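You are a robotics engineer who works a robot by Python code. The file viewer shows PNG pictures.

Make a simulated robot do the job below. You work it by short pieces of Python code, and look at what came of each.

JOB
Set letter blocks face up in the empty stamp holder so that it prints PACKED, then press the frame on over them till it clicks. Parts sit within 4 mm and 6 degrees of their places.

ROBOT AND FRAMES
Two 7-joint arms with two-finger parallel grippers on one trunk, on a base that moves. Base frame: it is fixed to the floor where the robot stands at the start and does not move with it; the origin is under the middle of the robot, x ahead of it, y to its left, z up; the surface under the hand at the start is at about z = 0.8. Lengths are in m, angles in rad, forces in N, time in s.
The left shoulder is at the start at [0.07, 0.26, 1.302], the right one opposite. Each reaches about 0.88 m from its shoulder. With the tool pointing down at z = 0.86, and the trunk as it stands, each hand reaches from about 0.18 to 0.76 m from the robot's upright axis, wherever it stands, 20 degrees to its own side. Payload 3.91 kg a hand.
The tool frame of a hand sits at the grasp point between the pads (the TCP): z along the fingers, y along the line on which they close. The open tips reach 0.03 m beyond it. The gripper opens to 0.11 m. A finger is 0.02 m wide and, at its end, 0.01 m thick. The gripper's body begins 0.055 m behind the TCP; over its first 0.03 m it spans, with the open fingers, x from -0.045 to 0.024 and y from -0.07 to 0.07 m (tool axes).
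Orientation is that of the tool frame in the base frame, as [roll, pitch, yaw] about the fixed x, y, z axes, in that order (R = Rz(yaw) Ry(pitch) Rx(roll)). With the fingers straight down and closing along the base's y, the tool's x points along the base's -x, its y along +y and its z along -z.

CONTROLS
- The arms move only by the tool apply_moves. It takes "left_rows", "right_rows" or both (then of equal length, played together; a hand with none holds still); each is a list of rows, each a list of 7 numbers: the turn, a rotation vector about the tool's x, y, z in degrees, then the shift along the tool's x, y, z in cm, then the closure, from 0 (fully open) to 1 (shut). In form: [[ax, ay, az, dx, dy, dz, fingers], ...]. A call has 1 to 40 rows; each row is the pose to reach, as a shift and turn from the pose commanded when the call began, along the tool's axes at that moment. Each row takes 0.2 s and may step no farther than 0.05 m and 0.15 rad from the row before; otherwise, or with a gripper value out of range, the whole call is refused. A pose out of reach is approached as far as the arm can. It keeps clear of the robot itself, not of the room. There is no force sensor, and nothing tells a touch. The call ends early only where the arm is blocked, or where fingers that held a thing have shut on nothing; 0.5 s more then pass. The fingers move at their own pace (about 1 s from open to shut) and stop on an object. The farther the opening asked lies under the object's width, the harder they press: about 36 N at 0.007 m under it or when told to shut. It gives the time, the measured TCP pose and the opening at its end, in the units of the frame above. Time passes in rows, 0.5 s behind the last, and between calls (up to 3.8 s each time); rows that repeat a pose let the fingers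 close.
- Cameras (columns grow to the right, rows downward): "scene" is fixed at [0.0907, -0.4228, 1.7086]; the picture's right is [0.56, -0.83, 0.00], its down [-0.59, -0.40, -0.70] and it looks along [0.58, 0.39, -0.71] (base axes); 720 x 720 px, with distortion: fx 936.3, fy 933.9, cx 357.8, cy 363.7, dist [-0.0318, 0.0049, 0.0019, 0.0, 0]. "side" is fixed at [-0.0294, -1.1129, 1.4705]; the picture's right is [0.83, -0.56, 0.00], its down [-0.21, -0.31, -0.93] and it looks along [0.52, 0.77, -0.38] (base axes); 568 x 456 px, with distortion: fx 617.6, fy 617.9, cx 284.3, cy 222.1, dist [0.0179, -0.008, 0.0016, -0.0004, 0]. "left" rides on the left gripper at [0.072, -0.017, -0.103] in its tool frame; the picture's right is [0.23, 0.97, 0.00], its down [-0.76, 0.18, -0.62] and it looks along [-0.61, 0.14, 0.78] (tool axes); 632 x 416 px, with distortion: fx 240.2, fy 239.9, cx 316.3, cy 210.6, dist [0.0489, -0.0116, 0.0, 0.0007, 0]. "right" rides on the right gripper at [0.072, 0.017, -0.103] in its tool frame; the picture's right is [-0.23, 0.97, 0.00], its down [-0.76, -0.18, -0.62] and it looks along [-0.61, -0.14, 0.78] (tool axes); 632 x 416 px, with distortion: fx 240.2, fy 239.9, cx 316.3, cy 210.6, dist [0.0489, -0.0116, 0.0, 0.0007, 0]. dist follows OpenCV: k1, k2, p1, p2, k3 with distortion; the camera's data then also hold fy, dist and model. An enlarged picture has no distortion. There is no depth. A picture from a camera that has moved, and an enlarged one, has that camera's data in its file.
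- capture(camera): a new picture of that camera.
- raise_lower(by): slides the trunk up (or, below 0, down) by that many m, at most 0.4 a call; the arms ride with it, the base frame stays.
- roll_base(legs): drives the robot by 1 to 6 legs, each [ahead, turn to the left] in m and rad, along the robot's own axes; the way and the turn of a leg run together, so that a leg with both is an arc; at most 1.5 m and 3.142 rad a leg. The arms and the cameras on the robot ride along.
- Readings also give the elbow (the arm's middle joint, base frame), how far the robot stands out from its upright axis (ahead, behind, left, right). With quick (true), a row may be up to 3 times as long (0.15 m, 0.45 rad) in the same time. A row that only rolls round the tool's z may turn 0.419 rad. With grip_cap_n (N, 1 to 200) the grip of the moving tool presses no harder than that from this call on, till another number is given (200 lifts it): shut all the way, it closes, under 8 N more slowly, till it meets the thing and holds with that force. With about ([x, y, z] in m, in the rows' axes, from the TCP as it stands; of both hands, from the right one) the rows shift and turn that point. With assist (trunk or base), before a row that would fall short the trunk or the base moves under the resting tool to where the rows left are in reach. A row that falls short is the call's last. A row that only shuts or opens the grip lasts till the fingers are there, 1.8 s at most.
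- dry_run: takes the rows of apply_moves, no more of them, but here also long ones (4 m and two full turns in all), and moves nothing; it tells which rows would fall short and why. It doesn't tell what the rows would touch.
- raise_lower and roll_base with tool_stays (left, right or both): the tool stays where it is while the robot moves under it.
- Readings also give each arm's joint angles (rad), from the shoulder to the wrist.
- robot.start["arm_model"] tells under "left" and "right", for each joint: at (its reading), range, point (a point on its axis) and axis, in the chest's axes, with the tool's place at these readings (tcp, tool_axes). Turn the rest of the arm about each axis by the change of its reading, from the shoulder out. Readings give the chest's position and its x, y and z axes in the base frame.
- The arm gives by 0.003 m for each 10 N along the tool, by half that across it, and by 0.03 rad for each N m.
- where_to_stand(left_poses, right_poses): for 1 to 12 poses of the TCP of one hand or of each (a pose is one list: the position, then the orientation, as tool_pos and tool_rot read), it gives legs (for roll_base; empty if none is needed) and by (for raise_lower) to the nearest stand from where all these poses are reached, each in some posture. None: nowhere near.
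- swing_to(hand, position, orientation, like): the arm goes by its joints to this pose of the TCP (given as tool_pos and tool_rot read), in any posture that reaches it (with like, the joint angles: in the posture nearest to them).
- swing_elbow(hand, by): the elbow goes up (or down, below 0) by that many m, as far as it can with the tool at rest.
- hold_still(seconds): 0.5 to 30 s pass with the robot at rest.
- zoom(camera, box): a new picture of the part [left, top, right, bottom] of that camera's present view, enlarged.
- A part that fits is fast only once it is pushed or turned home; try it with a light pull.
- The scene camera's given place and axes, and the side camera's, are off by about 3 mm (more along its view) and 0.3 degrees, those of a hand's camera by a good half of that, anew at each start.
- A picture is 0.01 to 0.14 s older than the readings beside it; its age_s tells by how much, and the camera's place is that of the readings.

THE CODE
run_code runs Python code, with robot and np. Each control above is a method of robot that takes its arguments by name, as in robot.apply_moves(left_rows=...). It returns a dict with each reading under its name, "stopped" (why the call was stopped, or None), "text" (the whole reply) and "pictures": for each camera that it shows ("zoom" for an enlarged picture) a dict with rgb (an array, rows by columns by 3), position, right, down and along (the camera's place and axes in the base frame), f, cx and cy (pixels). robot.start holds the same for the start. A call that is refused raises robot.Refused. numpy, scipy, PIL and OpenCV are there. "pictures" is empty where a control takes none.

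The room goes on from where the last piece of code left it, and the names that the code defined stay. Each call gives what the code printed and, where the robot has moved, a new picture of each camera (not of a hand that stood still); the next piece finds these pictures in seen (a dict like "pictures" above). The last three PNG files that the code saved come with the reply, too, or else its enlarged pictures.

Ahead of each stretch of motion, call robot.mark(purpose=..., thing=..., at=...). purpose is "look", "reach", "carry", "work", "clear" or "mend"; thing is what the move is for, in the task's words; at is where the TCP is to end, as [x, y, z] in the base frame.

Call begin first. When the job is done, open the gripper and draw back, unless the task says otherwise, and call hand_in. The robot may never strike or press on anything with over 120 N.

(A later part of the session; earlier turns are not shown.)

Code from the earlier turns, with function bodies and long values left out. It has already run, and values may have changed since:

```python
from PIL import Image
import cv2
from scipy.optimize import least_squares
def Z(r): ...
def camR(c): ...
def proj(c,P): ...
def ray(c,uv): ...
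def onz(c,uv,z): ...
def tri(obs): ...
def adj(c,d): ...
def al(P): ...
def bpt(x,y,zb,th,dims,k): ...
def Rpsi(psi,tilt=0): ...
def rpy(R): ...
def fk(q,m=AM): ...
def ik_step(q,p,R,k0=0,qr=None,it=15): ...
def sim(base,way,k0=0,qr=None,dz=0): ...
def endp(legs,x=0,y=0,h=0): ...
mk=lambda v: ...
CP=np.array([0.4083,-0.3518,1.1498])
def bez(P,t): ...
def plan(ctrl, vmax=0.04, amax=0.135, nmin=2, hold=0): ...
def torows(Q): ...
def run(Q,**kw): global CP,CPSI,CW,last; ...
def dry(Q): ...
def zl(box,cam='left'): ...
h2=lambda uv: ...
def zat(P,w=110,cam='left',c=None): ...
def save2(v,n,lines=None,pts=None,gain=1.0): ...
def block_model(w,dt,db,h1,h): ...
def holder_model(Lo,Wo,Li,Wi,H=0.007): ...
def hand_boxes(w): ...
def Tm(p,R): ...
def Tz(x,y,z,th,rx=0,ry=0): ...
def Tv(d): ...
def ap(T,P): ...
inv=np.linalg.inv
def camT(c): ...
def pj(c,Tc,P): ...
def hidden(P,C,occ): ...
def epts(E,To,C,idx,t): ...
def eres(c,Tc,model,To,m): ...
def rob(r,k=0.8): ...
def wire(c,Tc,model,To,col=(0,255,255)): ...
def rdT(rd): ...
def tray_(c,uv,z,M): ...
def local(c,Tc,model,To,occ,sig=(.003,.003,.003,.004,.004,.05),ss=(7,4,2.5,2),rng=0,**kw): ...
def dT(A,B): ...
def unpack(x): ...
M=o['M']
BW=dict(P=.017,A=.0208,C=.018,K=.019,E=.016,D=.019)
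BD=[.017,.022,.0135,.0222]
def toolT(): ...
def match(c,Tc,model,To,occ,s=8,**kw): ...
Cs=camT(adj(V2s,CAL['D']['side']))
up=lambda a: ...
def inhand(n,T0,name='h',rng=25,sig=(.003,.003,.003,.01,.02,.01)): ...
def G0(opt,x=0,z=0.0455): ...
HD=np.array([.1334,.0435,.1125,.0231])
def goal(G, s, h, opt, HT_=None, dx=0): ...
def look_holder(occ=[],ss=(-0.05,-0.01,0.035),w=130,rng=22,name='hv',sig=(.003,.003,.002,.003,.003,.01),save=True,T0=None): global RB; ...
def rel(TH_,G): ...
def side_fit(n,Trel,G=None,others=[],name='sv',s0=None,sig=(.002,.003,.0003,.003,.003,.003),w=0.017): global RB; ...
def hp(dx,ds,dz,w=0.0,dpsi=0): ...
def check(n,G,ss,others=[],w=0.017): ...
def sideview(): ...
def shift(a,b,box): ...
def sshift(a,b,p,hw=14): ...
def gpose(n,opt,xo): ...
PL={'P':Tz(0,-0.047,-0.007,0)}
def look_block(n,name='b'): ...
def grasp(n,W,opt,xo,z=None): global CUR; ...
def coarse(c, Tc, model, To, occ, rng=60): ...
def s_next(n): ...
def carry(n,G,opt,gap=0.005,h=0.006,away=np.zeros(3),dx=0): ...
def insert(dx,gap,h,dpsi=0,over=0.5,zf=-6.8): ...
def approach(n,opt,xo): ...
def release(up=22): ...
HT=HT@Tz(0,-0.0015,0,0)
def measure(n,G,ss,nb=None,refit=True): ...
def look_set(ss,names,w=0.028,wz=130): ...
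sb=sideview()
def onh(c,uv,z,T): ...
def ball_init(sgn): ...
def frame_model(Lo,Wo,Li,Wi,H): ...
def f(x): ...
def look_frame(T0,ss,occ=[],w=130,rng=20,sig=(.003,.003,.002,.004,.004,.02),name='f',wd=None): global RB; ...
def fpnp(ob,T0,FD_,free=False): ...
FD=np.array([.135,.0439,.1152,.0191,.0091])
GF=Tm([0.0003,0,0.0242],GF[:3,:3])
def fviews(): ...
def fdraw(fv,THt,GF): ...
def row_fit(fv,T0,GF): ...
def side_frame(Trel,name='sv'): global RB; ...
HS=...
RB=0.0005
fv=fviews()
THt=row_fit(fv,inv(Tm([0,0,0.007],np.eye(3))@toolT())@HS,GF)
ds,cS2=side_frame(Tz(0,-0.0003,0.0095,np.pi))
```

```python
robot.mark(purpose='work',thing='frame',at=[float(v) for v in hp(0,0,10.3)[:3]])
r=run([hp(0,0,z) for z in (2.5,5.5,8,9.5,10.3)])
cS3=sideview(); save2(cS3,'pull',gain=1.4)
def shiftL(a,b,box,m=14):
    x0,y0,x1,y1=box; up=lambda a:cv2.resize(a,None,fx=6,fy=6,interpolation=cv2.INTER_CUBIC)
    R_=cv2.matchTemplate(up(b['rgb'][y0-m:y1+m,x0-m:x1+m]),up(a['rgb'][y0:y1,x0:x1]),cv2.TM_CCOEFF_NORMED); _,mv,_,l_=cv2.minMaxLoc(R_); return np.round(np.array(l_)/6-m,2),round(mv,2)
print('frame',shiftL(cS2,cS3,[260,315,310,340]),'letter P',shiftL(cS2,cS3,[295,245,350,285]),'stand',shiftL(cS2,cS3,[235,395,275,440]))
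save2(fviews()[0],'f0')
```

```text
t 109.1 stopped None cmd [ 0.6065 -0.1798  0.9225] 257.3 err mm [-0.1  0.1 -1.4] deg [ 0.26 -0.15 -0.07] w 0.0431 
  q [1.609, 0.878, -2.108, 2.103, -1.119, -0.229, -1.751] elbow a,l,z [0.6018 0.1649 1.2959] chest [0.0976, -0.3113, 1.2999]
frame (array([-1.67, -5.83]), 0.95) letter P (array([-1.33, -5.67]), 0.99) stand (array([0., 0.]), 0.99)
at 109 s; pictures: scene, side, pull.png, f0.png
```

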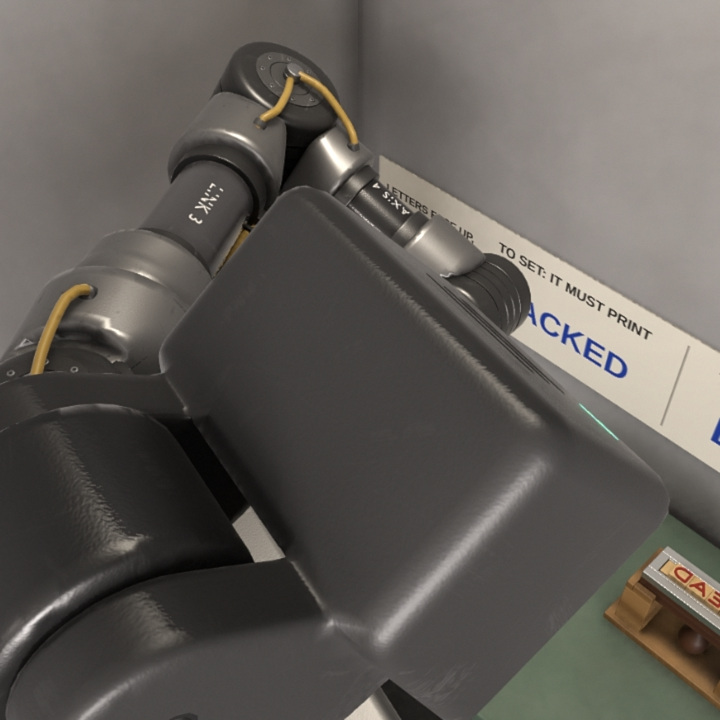

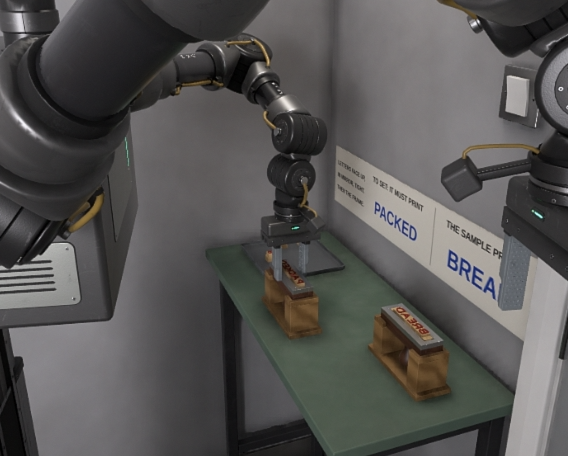

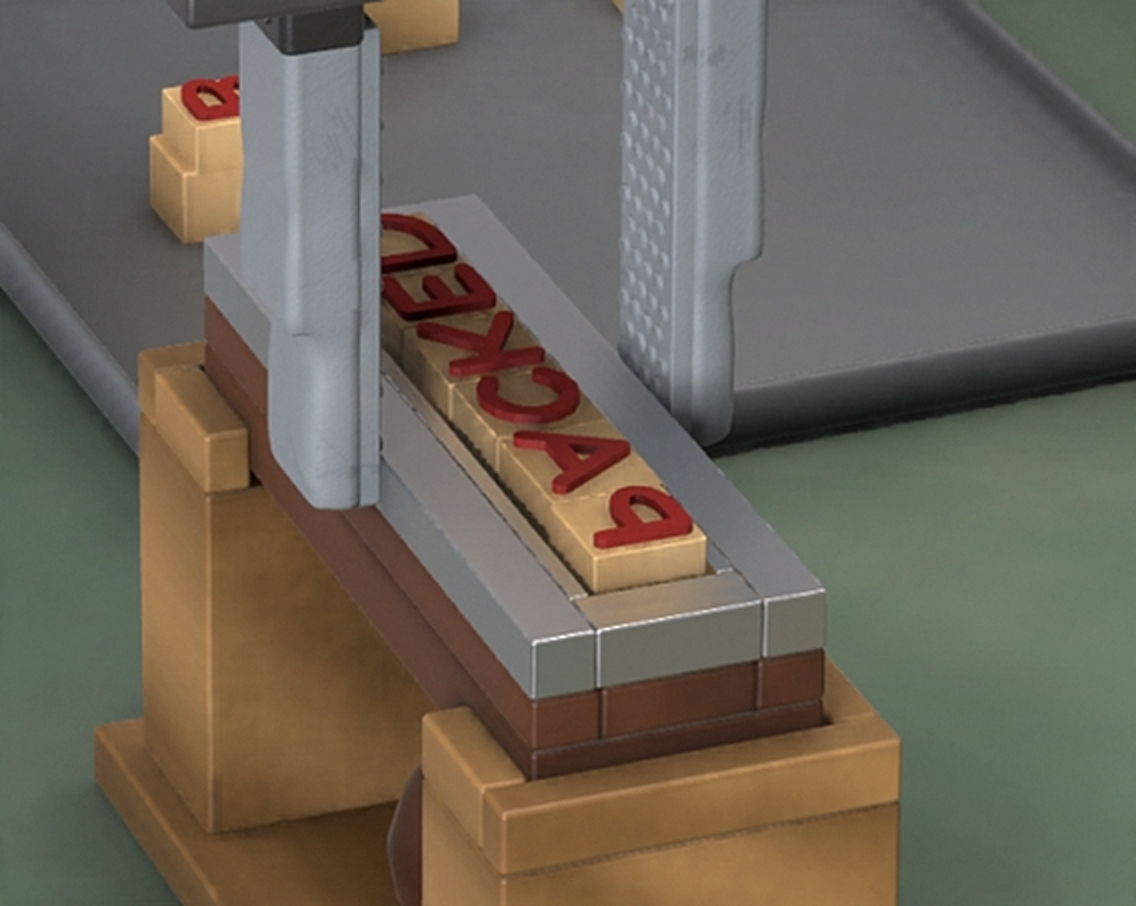

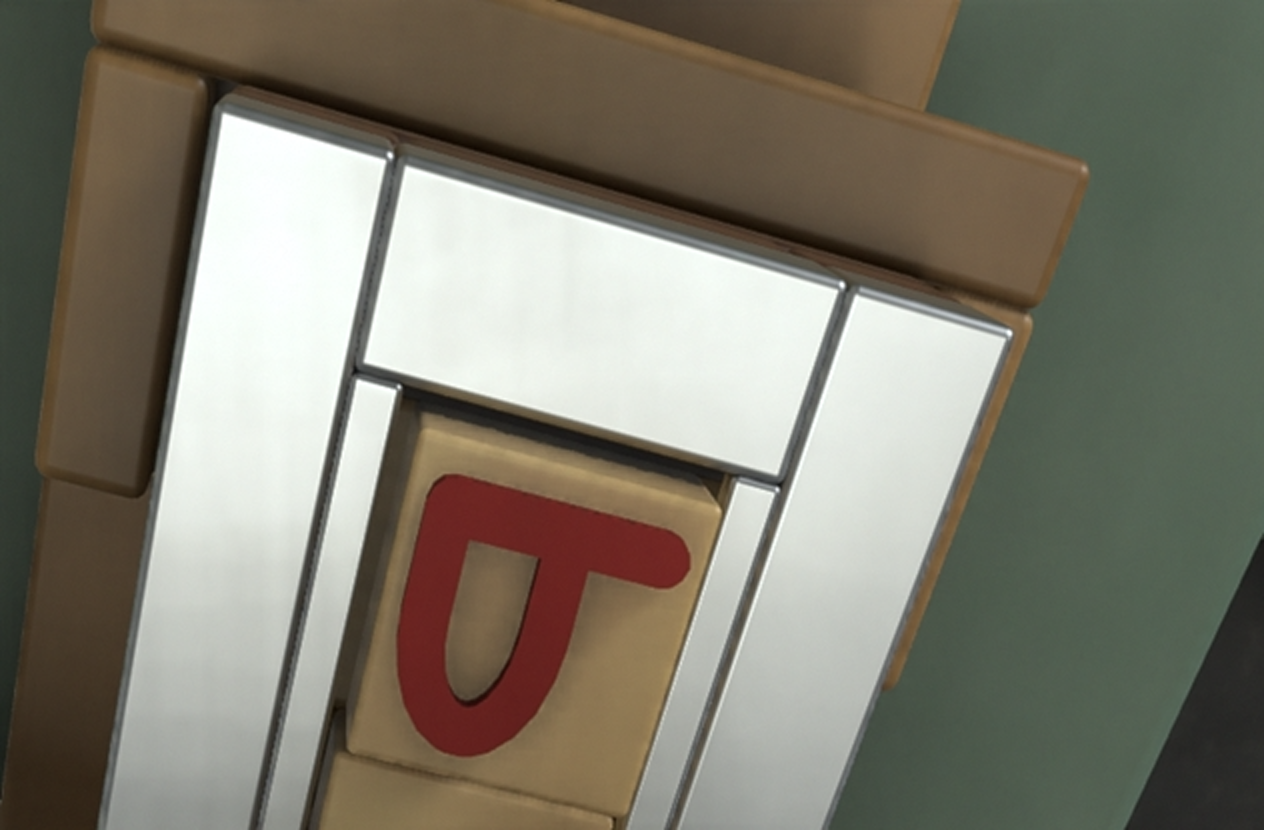

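```python
robot.mark(purpose='carry',thing='stamp holder',at=[float(v) for v in hp(0.2,0,-2.9)[:3]])
r=run([hp(0.1,0,-1.6),hp(0.2,0,-2.9)])
Q=[hp(0,0,0,0.062)]+[hp(0,0,z,w) for z,w in ((4,.066),(18,.075),(42,.087),(70,.098),(95,.107),(112,.11),(120,.11))]
print(dry(Q))
robot.mark(purpose='clear',thing='frame',at=[float(v) for v in Q[-1][:3]])
r=run(Q)
cS4=sideview(); save2(cS4,'end_side',gain=1.4)
print('frame',shiftL(cS2,cS4,[260,315,310,340]),'letter P',shiftL(cS2,cS4,[295,245,350,285]),'stand',shiftL(cS2,cS4,[235,395,275,440]))
ce=zat(ap(HT,[0,-0.01,0.015]),230)
# top view of the stamp, and its mirror image (the print)
u,v=np.meshgrid(np.linspace(.08,-.08,1100),np.linspace(.03,-.03,412)); Pw=ap(HS,np.stack([v,u,np.full_like(u,.015)],-1)); uv=pj(ce,toolT()@M,Pw).astype(np.float32)
top=cv2.remap(ce['rgb'],uv[...,0],uv[...,1],cv2.INTER_CUBIC); Image.fromarray(np.vstack([top,top[:,::-1]])).save('print.png')
save2(zl([220,210,470,410],'side'),'end_all')
```

```text
t 109.9 stopped None cmd [ 0.6067 -0.1799  0.9196] 257.3 err mm [1.3 0.9 0.2] deg [ 0.2  -0.14 -0.01] w 0.0431 
  q [1.607, 0.876, -2.121, 2.096, -1.1, -0.232, -1.761] elbow a,l,z [0.6018 0.1649 1.2959] chest [0.0947, -0.3096, 1.3014]
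every row is in reach
t 112.4 stopped None cmd [ 0.6067 -0.1799  1.0396] 257.3 err mm [0.5 0.9 0.7] deg [ 0.34 -0.05 -0.01] w 0.1099 
  q [1.911, 0.92, -2.049, 2.264, -1.288, 0.03, -1.62] elbow a,l,z [0.586  0.1823 1.3719] chest [0.0946, -0.3098, 1.301]
frame (array([ 1.33, -0.67]), 0.96) letter P (array([ 1.17, -0.33]), 0.97) stand (array([0.  , 0.17]), 0.92)
at 112 s; pictures: scene, left, side, end_side.png, print.png, end_all.png
```

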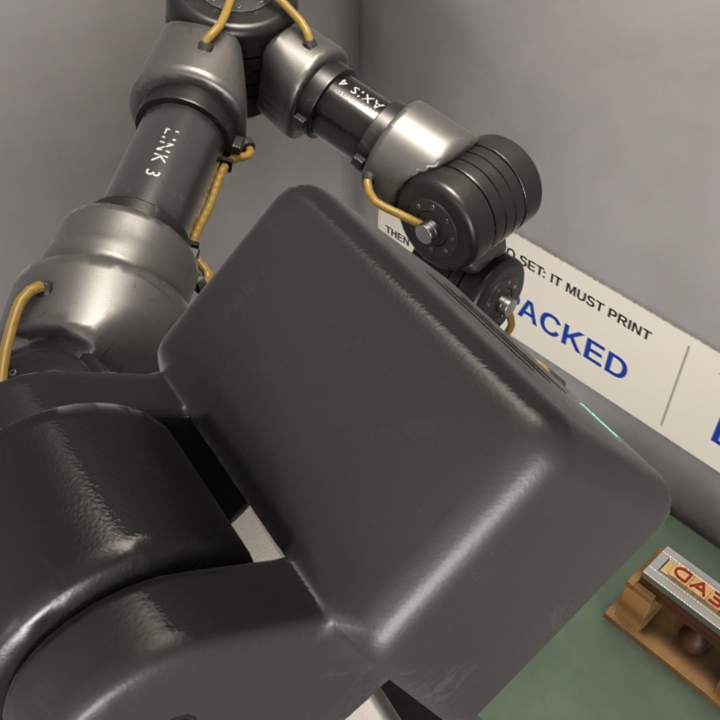

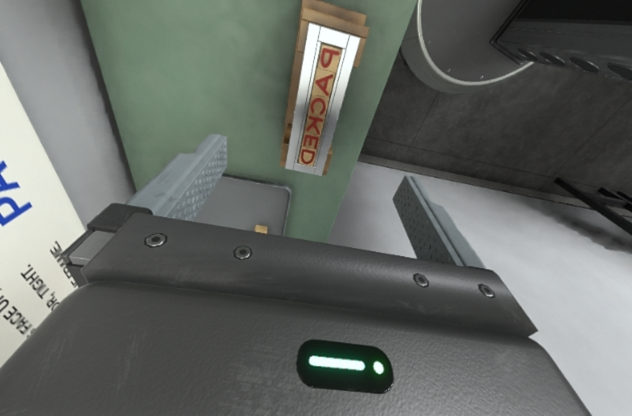

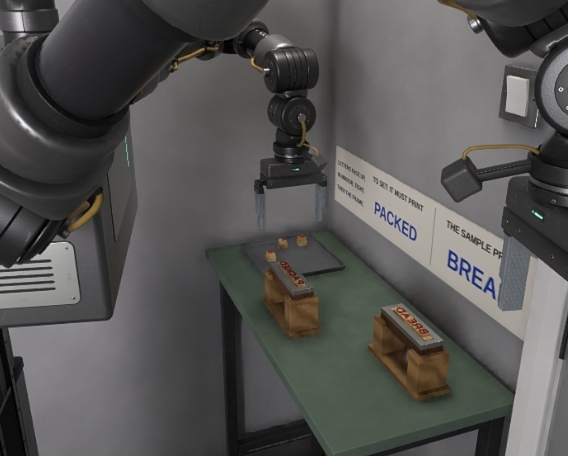

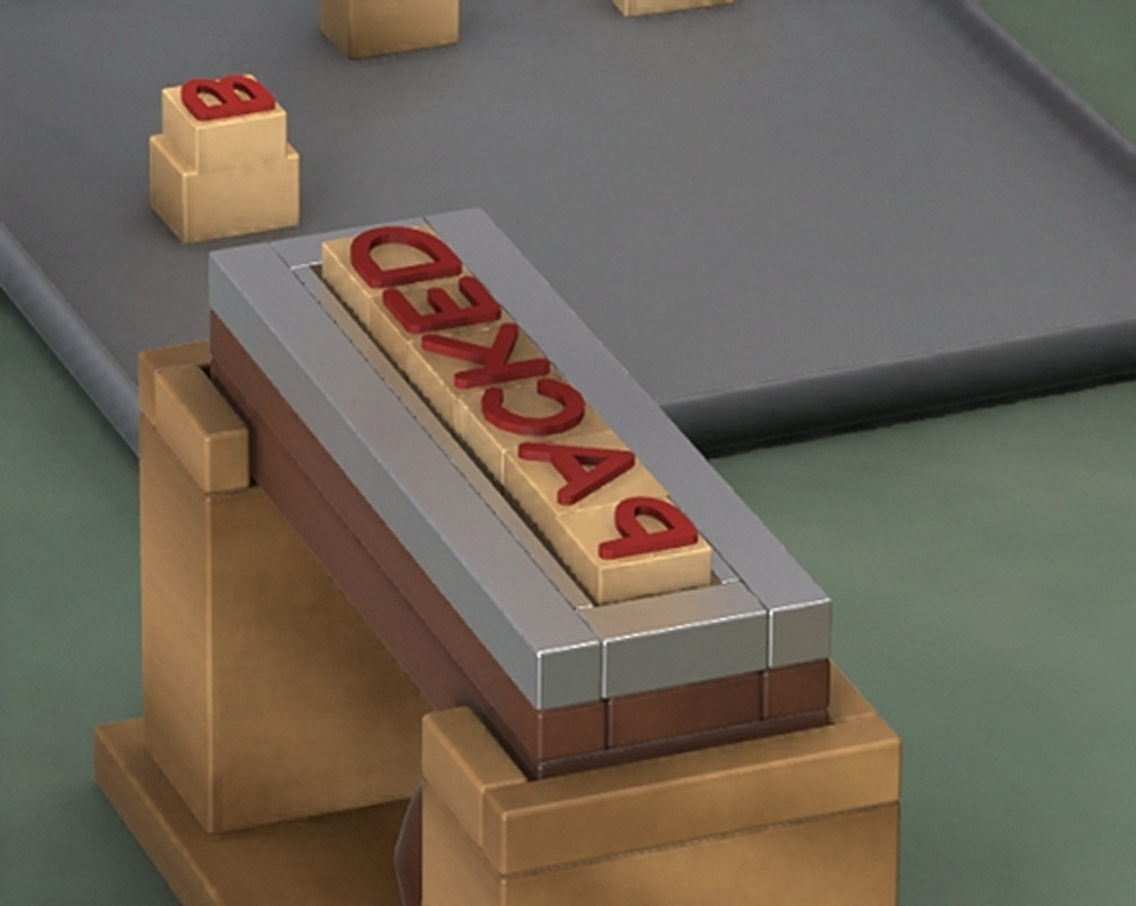

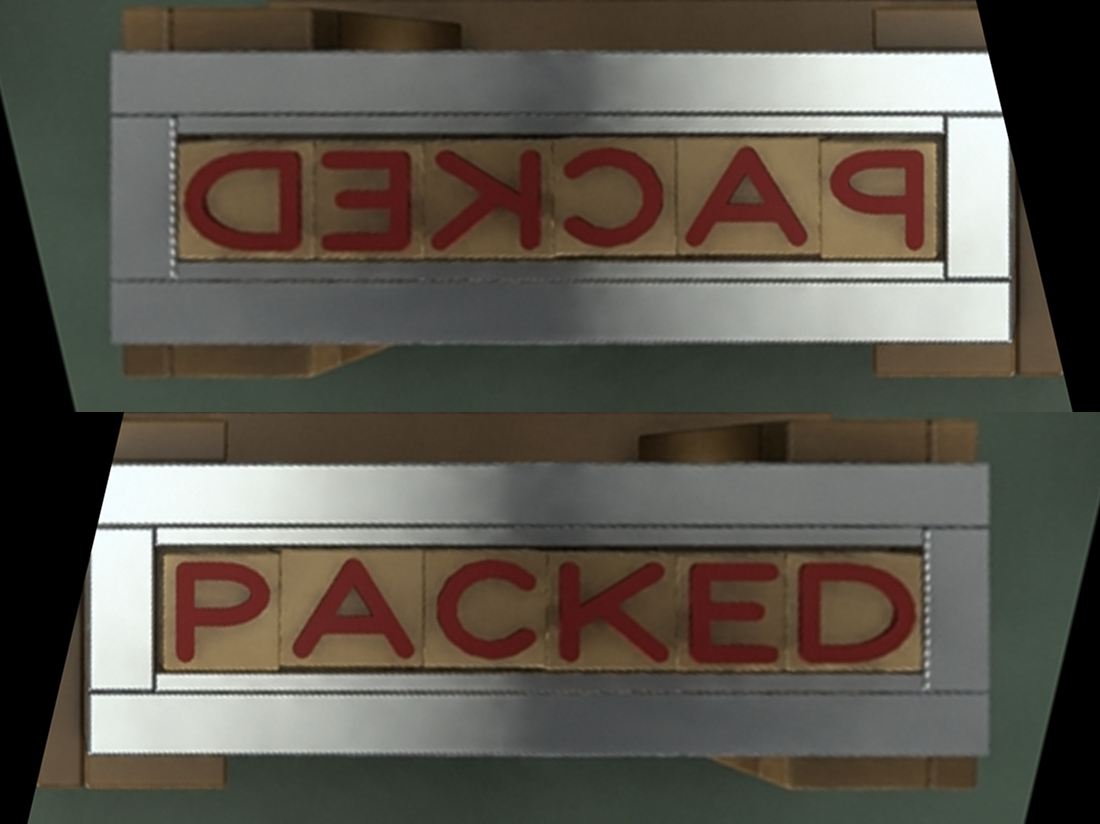

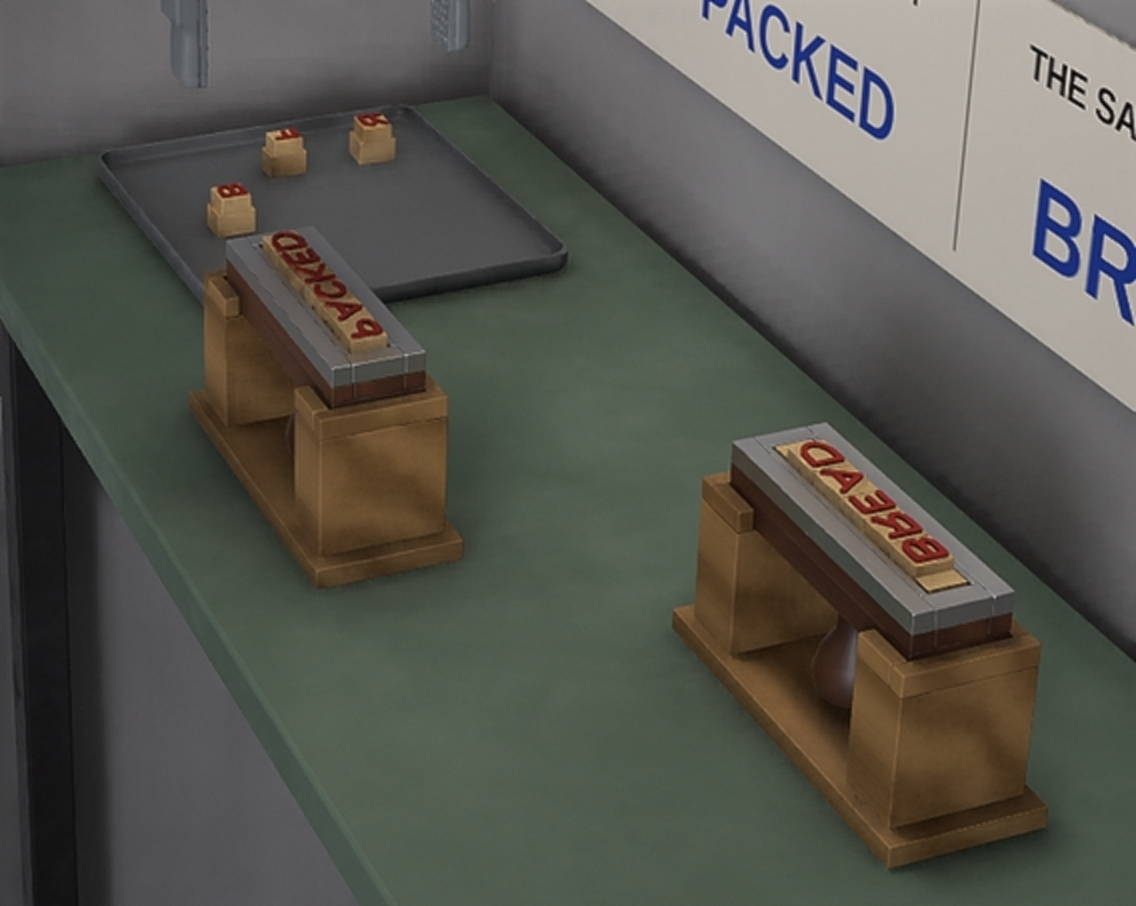

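Request:
hand_in()

```text
Handed in.
```

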